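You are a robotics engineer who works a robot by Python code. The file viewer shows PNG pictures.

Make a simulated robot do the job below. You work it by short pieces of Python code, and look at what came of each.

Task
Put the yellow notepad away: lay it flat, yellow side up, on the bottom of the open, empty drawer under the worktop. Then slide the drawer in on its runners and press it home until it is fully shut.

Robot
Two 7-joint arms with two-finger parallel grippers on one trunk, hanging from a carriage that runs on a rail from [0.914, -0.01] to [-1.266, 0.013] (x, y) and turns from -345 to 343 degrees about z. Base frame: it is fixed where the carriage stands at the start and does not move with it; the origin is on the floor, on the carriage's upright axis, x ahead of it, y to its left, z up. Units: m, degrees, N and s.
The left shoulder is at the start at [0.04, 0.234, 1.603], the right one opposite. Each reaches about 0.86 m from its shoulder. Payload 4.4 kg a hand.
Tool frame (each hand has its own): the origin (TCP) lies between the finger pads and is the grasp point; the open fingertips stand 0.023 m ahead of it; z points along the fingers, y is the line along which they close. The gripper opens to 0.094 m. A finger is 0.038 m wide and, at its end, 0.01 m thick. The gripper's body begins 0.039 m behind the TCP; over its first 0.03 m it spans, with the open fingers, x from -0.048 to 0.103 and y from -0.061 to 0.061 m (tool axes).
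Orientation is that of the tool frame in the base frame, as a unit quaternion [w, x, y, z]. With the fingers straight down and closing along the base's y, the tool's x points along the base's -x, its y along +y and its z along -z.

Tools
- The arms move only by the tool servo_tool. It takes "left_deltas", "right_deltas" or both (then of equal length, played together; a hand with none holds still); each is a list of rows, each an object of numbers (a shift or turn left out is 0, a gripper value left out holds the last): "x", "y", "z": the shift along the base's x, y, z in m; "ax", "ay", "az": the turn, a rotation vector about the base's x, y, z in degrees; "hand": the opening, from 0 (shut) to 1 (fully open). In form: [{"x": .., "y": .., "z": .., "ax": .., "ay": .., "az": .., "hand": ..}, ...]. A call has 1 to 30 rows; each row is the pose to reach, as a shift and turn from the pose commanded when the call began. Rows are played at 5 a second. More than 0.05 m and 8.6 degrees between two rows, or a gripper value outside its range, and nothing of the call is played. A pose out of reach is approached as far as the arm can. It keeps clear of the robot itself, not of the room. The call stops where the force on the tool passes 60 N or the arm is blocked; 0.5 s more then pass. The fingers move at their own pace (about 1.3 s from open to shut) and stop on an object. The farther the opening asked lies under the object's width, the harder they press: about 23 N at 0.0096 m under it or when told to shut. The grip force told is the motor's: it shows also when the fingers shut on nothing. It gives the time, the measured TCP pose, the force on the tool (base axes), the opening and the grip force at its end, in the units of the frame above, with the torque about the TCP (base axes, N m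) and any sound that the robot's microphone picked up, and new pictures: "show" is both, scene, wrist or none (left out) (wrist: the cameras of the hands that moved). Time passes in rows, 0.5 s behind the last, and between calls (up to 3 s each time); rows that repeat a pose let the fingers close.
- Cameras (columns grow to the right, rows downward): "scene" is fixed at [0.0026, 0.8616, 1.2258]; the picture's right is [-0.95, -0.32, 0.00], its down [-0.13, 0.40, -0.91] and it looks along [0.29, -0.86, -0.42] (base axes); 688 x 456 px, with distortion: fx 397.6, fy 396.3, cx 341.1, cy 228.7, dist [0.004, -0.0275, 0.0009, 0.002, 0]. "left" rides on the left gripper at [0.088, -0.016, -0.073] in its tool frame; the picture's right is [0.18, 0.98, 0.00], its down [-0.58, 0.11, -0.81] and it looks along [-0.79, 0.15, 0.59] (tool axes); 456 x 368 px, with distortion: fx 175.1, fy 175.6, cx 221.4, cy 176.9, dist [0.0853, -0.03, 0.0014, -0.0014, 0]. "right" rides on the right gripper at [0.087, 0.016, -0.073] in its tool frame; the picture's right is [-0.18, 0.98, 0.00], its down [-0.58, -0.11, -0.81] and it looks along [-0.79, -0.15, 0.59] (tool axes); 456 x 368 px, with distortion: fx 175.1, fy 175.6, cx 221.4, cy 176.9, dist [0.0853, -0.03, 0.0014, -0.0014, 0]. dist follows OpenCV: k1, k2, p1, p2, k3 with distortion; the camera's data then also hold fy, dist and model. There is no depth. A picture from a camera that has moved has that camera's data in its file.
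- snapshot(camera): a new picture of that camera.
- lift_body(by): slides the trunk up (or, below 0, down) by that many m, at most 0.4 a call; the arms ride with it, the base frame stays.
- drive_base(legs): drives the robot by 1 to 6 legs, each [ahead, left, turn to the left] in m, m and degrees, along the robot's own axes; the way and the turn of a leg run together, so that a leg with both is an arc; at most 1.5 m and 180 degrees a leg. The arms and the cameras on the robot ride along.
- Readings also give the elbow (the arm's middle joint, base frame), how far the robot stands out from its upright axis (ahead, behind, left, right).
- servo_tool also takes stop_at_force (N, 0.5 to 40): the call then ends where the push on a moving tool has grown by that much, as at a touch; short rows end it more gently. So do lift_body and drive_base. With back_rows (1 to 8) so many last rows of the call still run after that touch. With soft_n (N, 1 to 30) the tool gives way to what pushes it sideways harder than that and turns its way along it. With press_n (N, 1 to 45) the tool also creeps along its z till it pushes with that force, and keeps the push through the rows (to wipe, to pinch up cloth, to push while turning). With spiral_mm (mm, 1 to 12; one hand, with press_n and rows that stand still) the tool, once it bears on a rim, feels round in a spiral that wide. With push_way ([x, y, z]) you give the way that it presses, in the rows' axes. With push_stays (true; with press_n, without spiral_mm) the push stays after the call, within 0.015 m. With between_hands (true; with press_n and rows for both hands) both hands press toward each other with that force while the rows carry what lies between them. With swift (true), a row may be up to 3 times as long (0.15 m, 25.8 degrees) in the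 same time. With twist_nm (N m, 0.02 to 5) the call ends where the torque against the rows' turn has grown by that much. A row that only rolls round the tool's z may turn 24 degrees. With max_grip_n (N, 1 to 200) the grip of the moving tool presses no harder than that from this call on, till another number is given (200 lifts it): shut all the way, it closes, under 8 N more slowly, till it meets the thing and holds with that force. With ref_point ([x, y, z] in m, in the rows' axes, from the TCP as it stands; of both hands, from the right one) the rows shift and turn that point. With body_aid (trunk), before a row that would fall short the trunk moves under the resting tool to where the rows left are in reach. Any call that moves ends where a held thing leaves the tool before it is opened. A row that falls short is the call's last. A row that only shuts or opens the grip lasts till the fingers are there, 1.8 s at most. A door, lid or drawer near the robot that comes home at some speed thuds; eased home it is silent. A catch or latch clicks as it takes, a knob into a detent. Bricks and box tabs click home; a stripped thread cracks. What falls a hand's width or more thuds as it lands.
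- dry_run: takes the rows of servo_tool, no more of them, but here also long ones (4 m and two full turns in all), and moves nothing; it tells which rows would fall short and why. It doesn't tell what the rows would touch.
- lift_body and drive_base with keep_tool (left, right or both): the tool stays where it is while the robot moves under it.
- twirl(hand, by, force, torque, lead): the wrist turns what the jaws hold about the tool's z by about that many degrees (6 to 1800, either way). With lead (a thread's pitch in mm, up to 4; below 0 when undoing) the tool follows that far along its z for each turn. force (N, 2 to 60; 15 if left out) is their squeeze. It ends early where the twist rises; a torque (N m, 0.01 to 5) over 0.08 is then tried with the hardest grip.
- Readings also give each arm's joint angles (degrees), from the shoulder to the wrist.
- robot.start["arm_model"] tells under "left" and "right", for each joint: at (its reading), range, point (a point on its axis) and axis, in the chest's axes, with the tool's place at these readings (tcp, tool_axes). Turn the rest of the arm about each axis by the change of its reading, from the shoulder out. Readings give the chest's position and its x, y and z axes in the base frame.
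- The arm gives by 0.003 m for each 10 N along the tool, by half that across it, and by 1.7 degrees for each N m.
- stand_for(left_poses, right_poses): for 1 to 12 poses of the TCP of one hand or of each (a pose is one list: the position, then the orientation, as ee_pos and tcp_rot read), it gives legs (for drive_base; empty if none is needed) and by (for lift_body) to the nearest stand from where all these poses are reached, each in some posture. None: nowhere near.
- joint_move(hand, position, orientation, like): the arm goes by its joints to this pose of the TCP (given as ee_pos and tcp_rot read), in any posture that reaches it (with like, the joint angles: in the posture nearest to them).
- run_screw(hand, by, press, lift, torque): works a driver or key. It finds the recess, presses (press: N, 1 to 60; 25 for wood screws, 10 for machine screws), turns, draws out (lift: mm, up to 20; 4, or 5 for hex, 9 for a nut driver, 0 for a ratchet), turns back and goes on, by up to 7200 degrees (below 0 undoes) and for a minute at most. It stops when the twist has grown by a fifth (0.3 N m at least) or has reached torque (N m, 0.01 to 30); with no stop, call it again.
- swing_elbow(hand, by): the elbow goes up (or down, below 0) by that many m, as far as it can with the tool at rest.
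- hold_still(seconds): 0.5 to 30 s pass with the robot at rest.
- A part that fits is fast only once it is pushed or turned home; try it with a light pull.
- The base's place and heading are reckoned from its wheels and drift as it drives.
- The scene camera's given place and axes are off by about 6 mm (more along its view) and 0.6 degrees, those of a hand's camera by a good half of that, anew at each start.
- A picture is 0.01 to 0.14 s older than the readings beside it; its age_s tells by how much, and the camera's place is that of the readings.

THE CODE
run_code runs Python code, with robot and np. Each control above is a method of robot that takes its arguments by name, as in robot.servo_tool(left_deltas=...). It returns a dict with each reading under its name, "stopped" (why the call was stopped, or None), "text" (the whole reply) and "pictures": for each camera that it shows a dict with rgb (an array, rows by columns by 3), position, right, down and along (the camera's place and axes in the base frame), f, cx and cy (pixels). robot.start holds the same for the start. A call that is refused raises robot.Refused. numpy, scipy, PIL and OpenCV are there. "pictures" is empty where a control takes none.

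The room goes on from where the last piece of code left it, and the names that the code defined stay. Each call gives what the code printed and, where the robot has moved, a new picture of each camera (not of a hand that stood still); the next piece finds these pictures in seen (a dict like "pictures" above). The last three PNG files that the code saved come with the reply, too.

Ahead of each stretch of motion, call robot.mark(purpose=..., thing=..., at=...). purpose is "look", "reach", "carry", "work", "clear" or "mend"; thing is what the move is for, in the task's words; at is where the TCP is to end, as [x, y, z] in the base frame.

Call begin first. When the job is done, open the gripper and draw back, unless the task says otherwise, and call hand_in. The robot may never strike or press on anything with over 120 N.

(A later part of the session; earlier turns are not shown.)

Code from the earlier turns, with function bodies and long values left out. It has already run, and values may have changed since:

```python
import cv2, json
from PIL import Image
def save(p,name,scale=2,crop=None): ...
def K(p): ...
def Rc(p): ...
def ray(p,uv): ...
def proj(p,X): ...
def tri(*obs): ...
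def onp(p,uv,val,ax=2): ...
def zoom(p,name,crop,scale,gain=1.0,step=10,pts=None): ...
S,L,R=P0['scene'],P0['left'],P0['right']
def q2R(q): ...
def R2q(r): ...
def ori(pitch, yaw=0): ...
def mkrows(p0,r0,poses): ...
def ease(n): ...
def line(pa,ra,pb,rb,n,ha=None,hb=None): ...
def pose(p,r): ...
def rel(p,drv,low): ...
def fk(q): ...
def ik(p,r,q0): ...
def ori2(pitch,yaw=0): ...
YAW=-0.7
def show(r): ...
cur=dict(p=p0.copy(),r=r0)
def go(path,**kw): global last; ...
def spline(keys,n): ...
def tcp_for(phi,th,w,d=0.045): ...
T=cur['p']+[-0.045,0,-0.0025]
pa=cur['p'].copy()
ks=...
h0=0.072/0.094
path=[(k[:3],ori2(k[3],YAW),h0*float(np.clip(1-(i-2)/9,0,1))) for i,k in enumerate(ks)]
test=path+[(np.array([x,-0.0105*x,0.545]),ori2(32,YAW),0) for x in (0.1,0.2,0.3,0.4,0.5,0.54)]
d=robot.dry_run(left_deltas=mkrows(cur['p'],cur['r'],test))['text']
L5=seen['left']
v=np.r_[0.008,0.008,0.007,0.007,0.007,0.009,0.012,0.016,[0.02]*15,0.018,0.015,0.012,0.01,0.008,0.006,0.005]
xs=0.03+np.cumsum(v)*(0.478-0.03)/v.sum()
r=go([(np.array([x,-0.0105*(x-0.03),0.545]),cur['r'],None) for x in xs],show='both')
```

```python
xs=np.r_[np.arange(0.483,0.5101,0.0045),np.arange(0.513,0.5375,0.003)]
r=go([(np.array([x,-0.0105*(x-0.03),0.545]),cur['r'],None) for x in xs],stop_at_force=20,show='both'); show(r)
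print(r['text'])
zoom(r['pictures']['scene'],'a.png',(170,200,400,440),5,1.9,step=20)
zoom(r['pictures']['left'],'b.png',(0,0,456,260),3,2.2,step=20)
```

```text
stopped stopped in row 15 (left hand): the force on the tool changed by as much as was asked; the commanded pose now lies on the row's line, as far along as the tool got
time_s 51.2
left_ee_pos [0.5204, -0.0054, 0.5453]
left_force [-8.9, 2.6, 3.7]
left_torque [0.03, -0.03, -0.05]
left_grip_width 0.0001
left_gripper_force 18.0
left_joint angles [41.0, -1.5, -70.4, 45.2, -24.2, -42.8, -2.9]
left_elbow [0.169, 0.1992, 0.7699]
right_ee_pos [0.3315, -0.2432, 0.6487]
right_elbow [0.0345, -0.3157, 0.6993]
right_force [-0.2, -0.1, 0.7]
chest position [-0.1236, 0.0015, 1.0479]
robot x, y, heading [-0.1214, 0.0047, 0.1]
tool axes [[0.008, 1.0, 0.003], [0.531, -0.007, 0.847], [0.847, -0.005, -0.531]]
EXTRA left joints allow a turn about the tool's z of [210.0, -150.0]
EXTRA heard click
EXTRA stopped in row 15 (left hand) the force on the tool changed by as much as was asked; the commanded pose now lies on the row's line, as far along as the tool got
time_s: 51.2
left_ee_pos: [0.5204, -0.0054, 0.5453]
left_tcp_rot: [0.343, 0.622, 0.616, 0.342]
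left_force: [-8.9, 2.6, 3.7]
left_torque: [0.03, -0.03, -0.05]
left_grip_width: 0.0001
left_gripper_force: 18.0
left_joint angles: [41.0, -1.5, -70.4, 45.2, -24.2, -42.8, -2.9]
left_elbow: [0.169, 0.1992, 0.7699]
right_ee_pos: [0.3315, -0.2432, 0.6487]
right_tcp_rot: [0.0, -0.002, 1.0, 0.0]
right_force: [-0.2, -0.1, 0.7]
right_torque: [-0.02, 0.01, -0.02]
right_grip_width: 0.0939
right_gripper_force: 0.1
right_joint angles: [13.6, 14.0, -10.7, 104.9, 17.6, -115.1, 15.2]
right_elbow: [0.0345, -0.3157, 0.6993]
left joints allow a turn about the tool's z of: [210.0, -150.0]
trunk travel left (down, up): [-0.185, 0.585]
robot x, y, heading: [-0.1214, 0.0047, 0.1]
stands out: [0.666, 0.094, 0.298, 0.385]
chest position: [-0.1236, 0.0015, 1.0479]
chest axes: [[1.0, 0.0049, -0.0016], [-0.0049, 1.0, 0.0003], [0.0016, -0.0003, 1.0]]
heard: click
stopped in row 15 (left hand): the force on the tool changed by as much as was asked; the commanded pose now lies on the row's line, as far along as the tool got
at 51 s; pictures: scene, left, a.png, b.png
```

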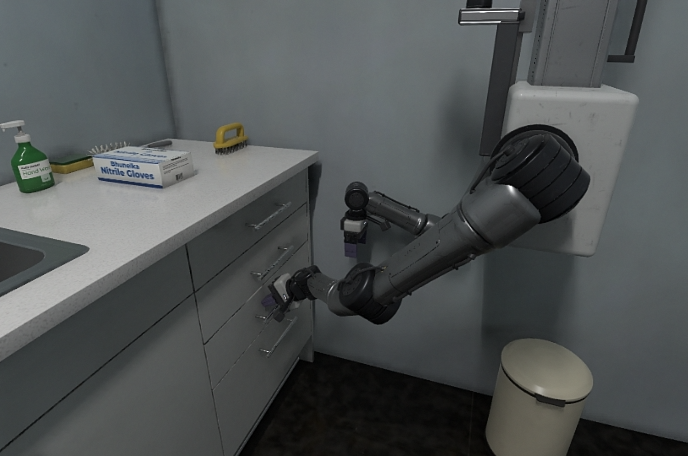

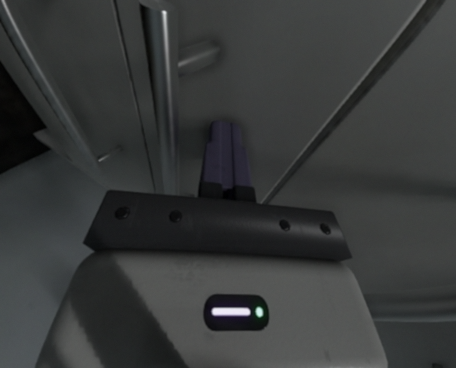

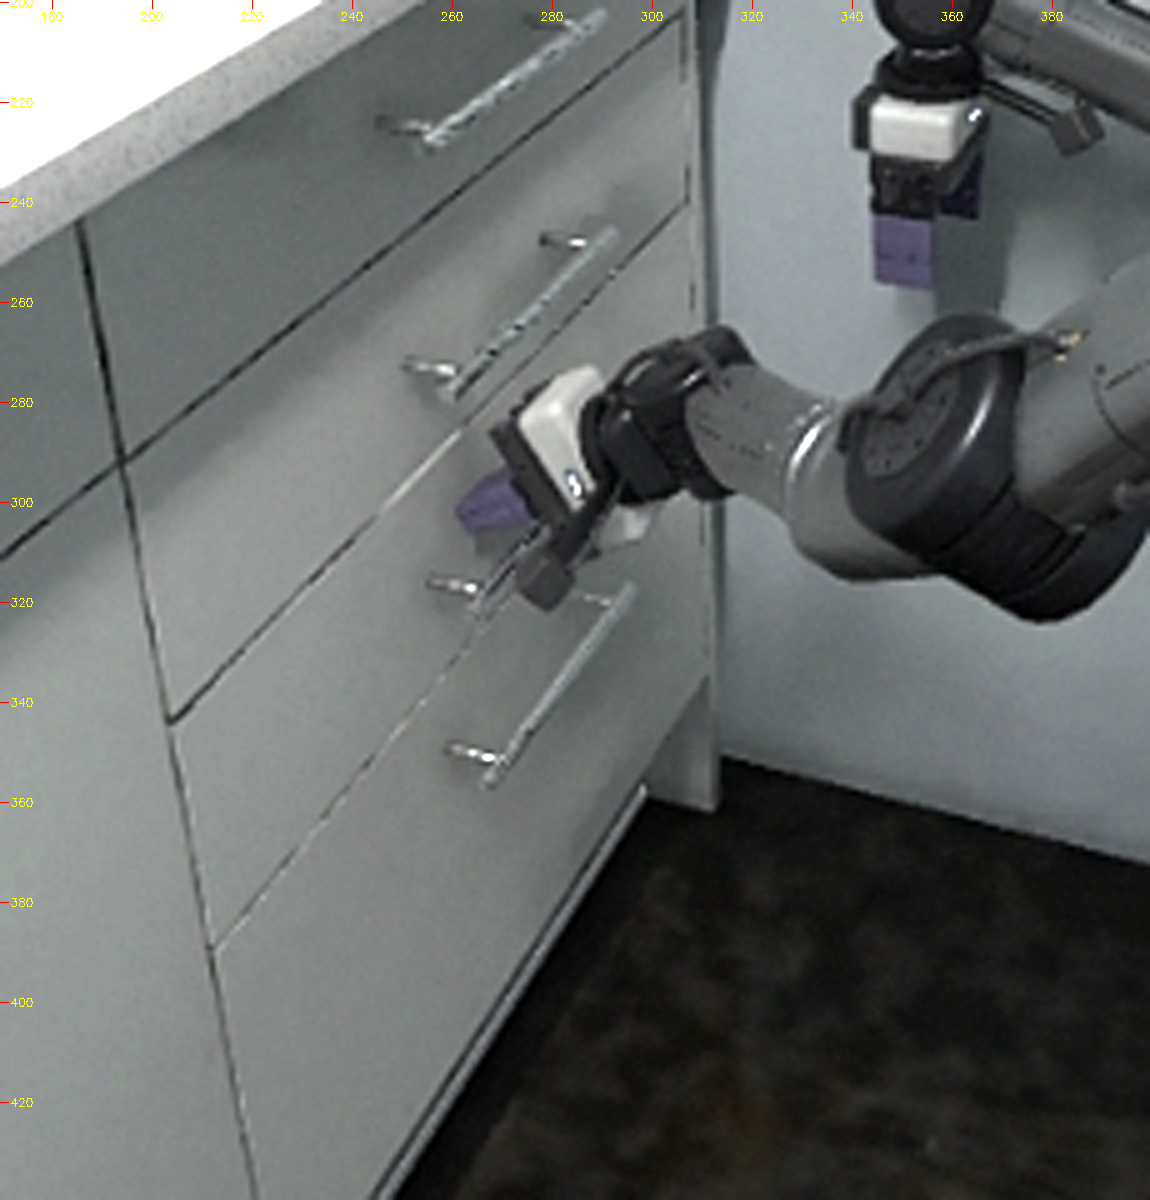

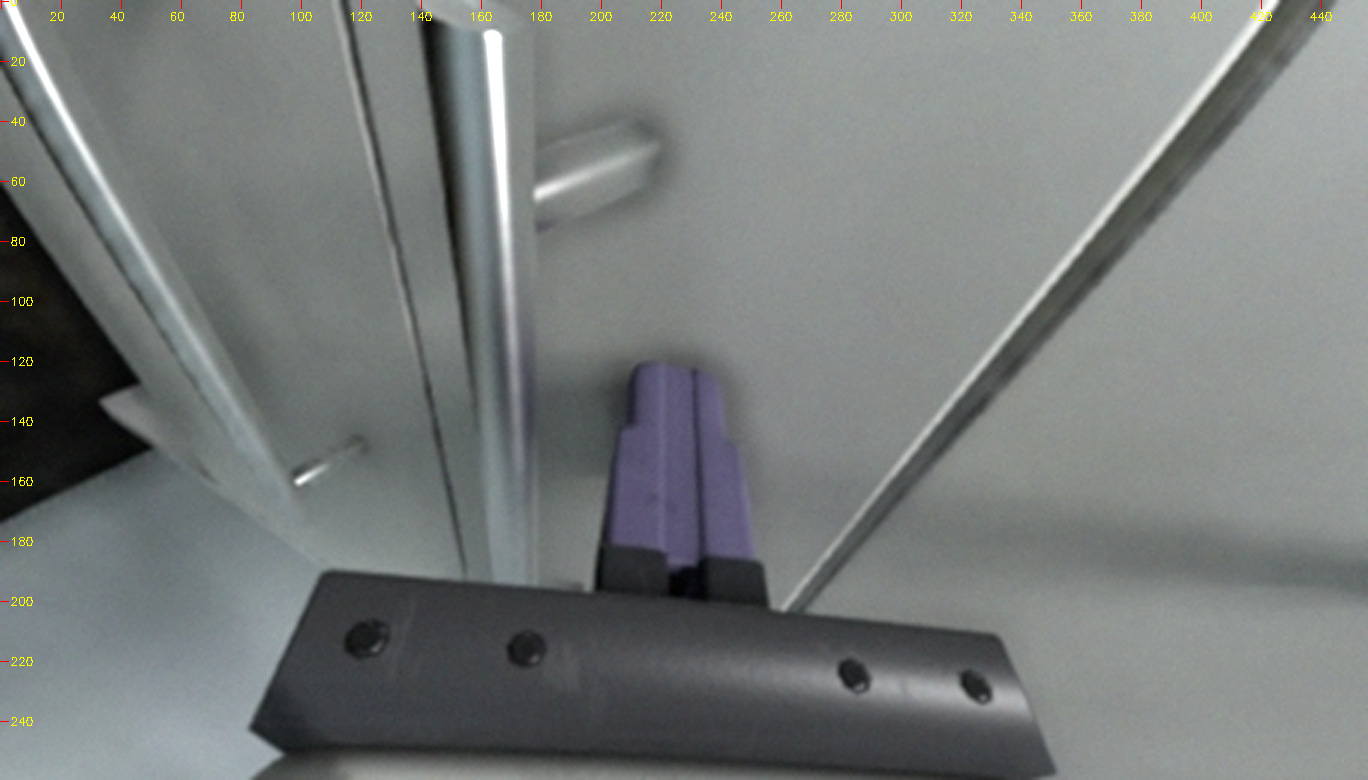

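```python
cur['r']=ori2(32,YAW)
T=np.array([0.34,0.02,0.62])
robot.mark(purpose='clear',thing='drawer',at=T.tolist())
pa=cur['p'].copy()
path=[(pa+(T-pa)*np.array([s,s*s,s*s]),cur['r'],float(np.clip((i-3)/6,0,1))) for i,s in enumerate(ease(12))]
r=go(path,show='both'); show(r)
zoom(r['pictures']['scene'],'a.png',(170,190,340,420),5,1.9,step=20)
zoom(robot.snapshot(camera='right')['pictures']['right'],'b.png',(120,60,456,368),3,2.2,step=20)
Image.fromarray(cv2.resize(np.vstack([S['rgb'][110:210,0:330],r['pictures']['scene']['rgb'][110:210,0:330]]),None,fx=4,fy=4,interpolation=cv2.INTER_CUBIC)).save('c.png')
```

```text
stopped None
time_s 54.0
left_ee_pos [0.3431, 0.0205, 0.6207]
left_force [-0.4, 0.5, 0.5]
left_torque [0.02, -0.02, -0.01]
left_grip_width 0.094
left_gripper_force 0.2
left_joint angles [26.0, 18.1, -72.2, 100.9, -25.9, -74.8, -12.3]
left_elbow [0.0837, 0.3241, 0.7223]
right_ee_pos [0.3336, -0.2435, 0.649]
right_elbow [0.0345, -0.3157, 0.6993]
right_force [-0.3, 1.5, 0.4]
chest position [-0.1224, 0.0004, 1.0483]
robot x, y, heading [-0.1215, 0.0047, 0.1]
tool axes [[0.012, 1.0, 0.005], [0.531, -0.01, 0.848], [0.848, -0.007, -0.531]]
EXTRA left joints allow a turn about the tool's z of [230.0, -150.0]
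at 54 s; pictures: scene, left, a.png, b.png, c.png
```

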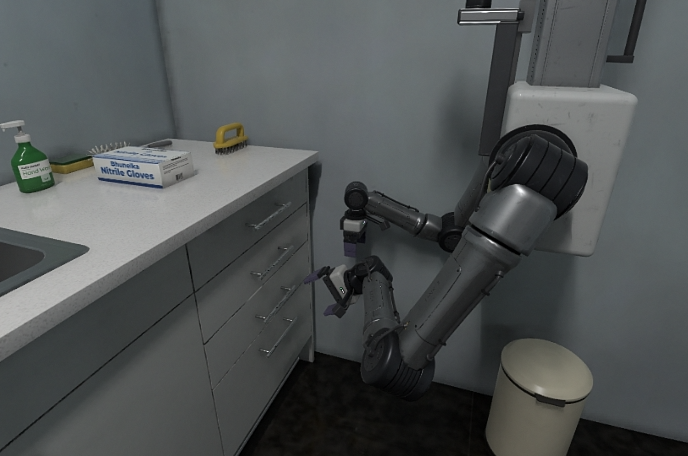

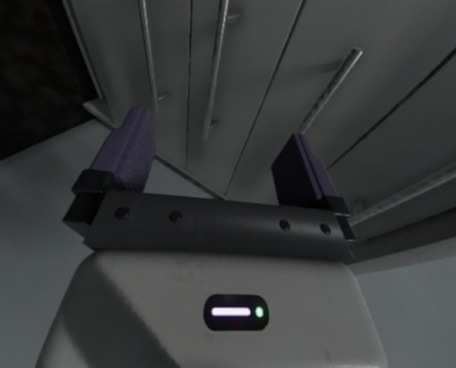

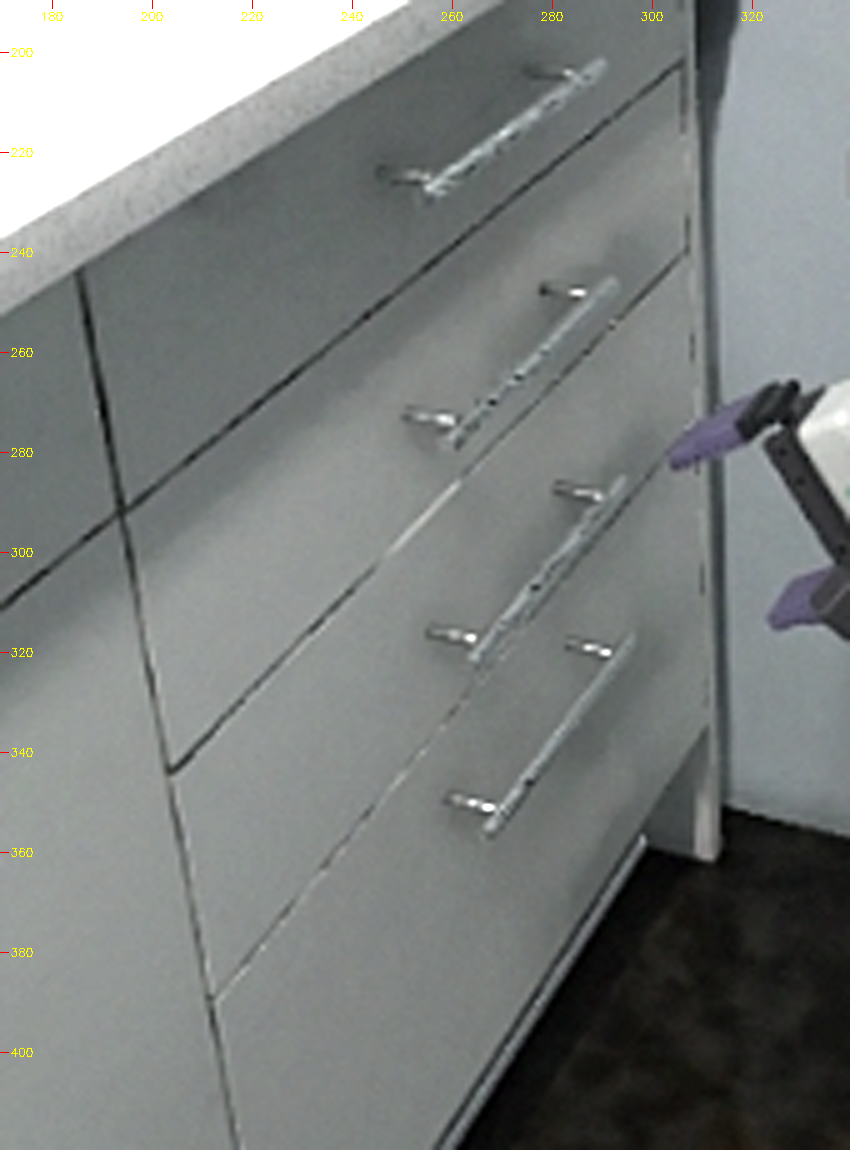

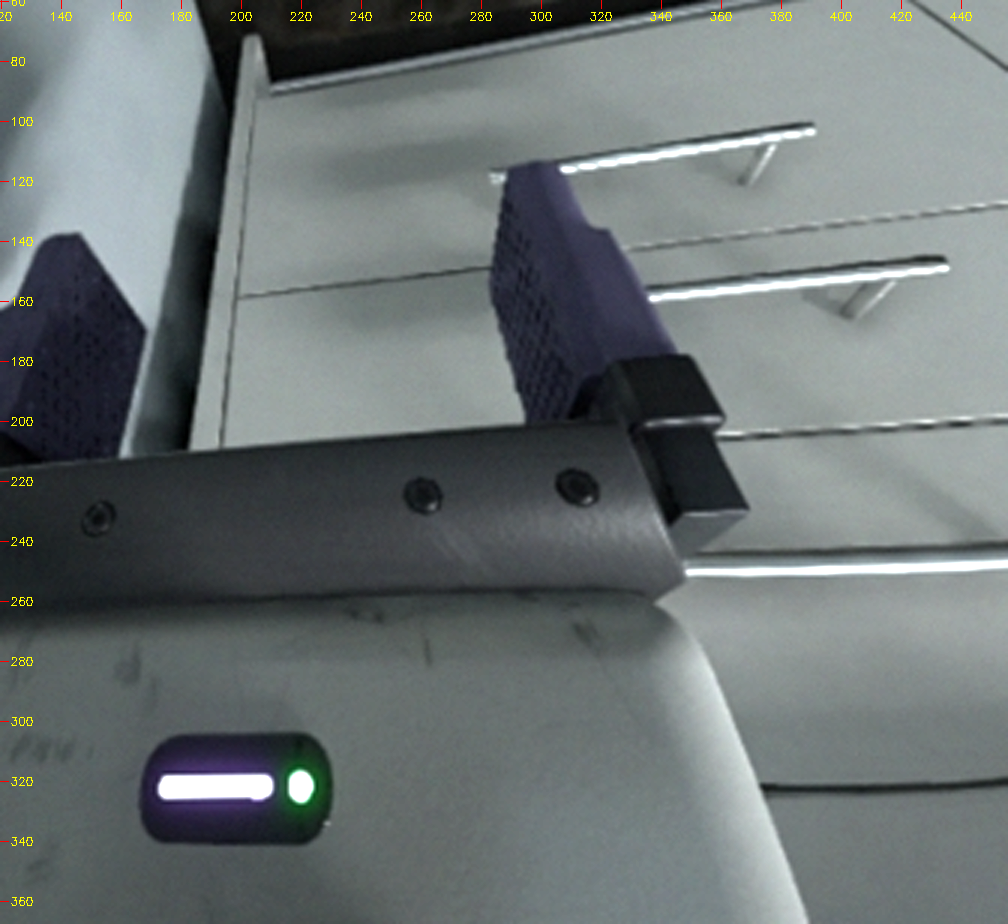

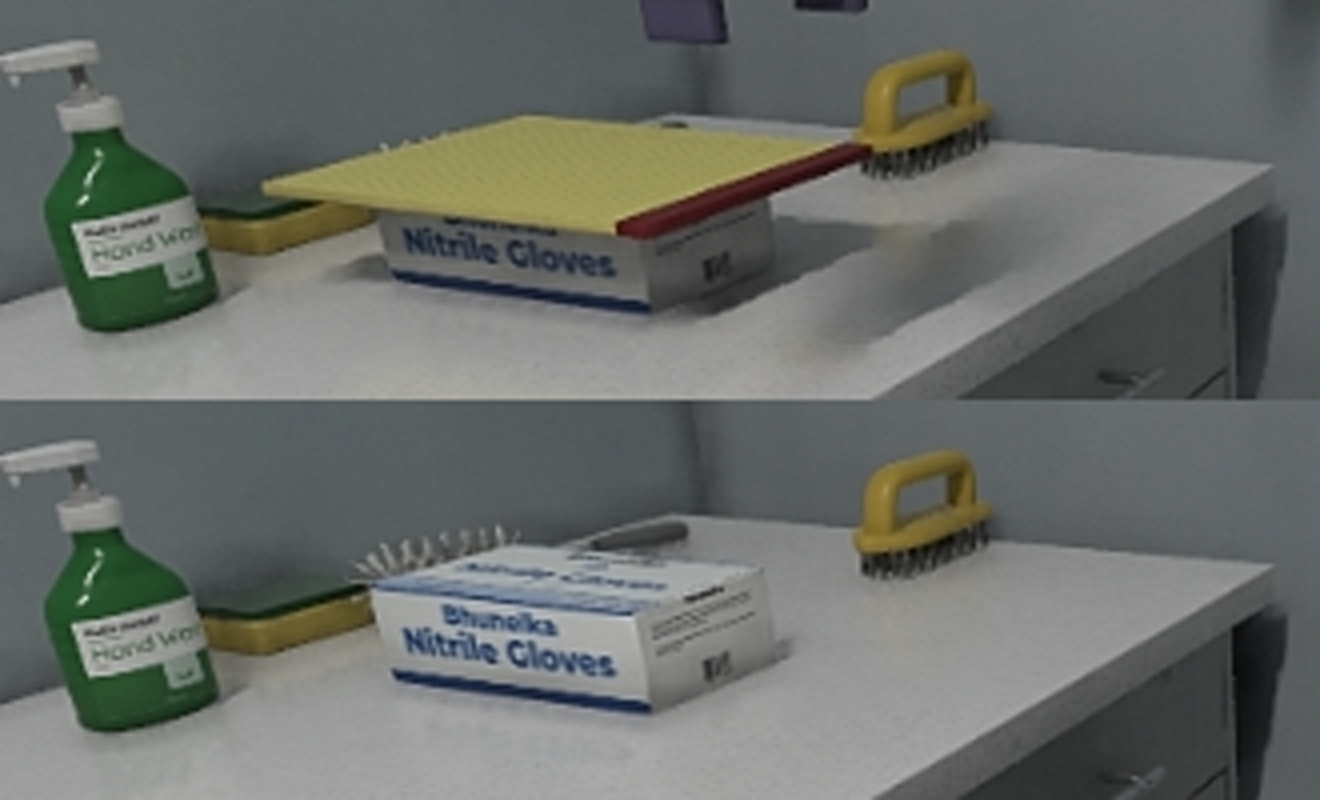

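Request:
hand_in()

```text
Handed in.
```

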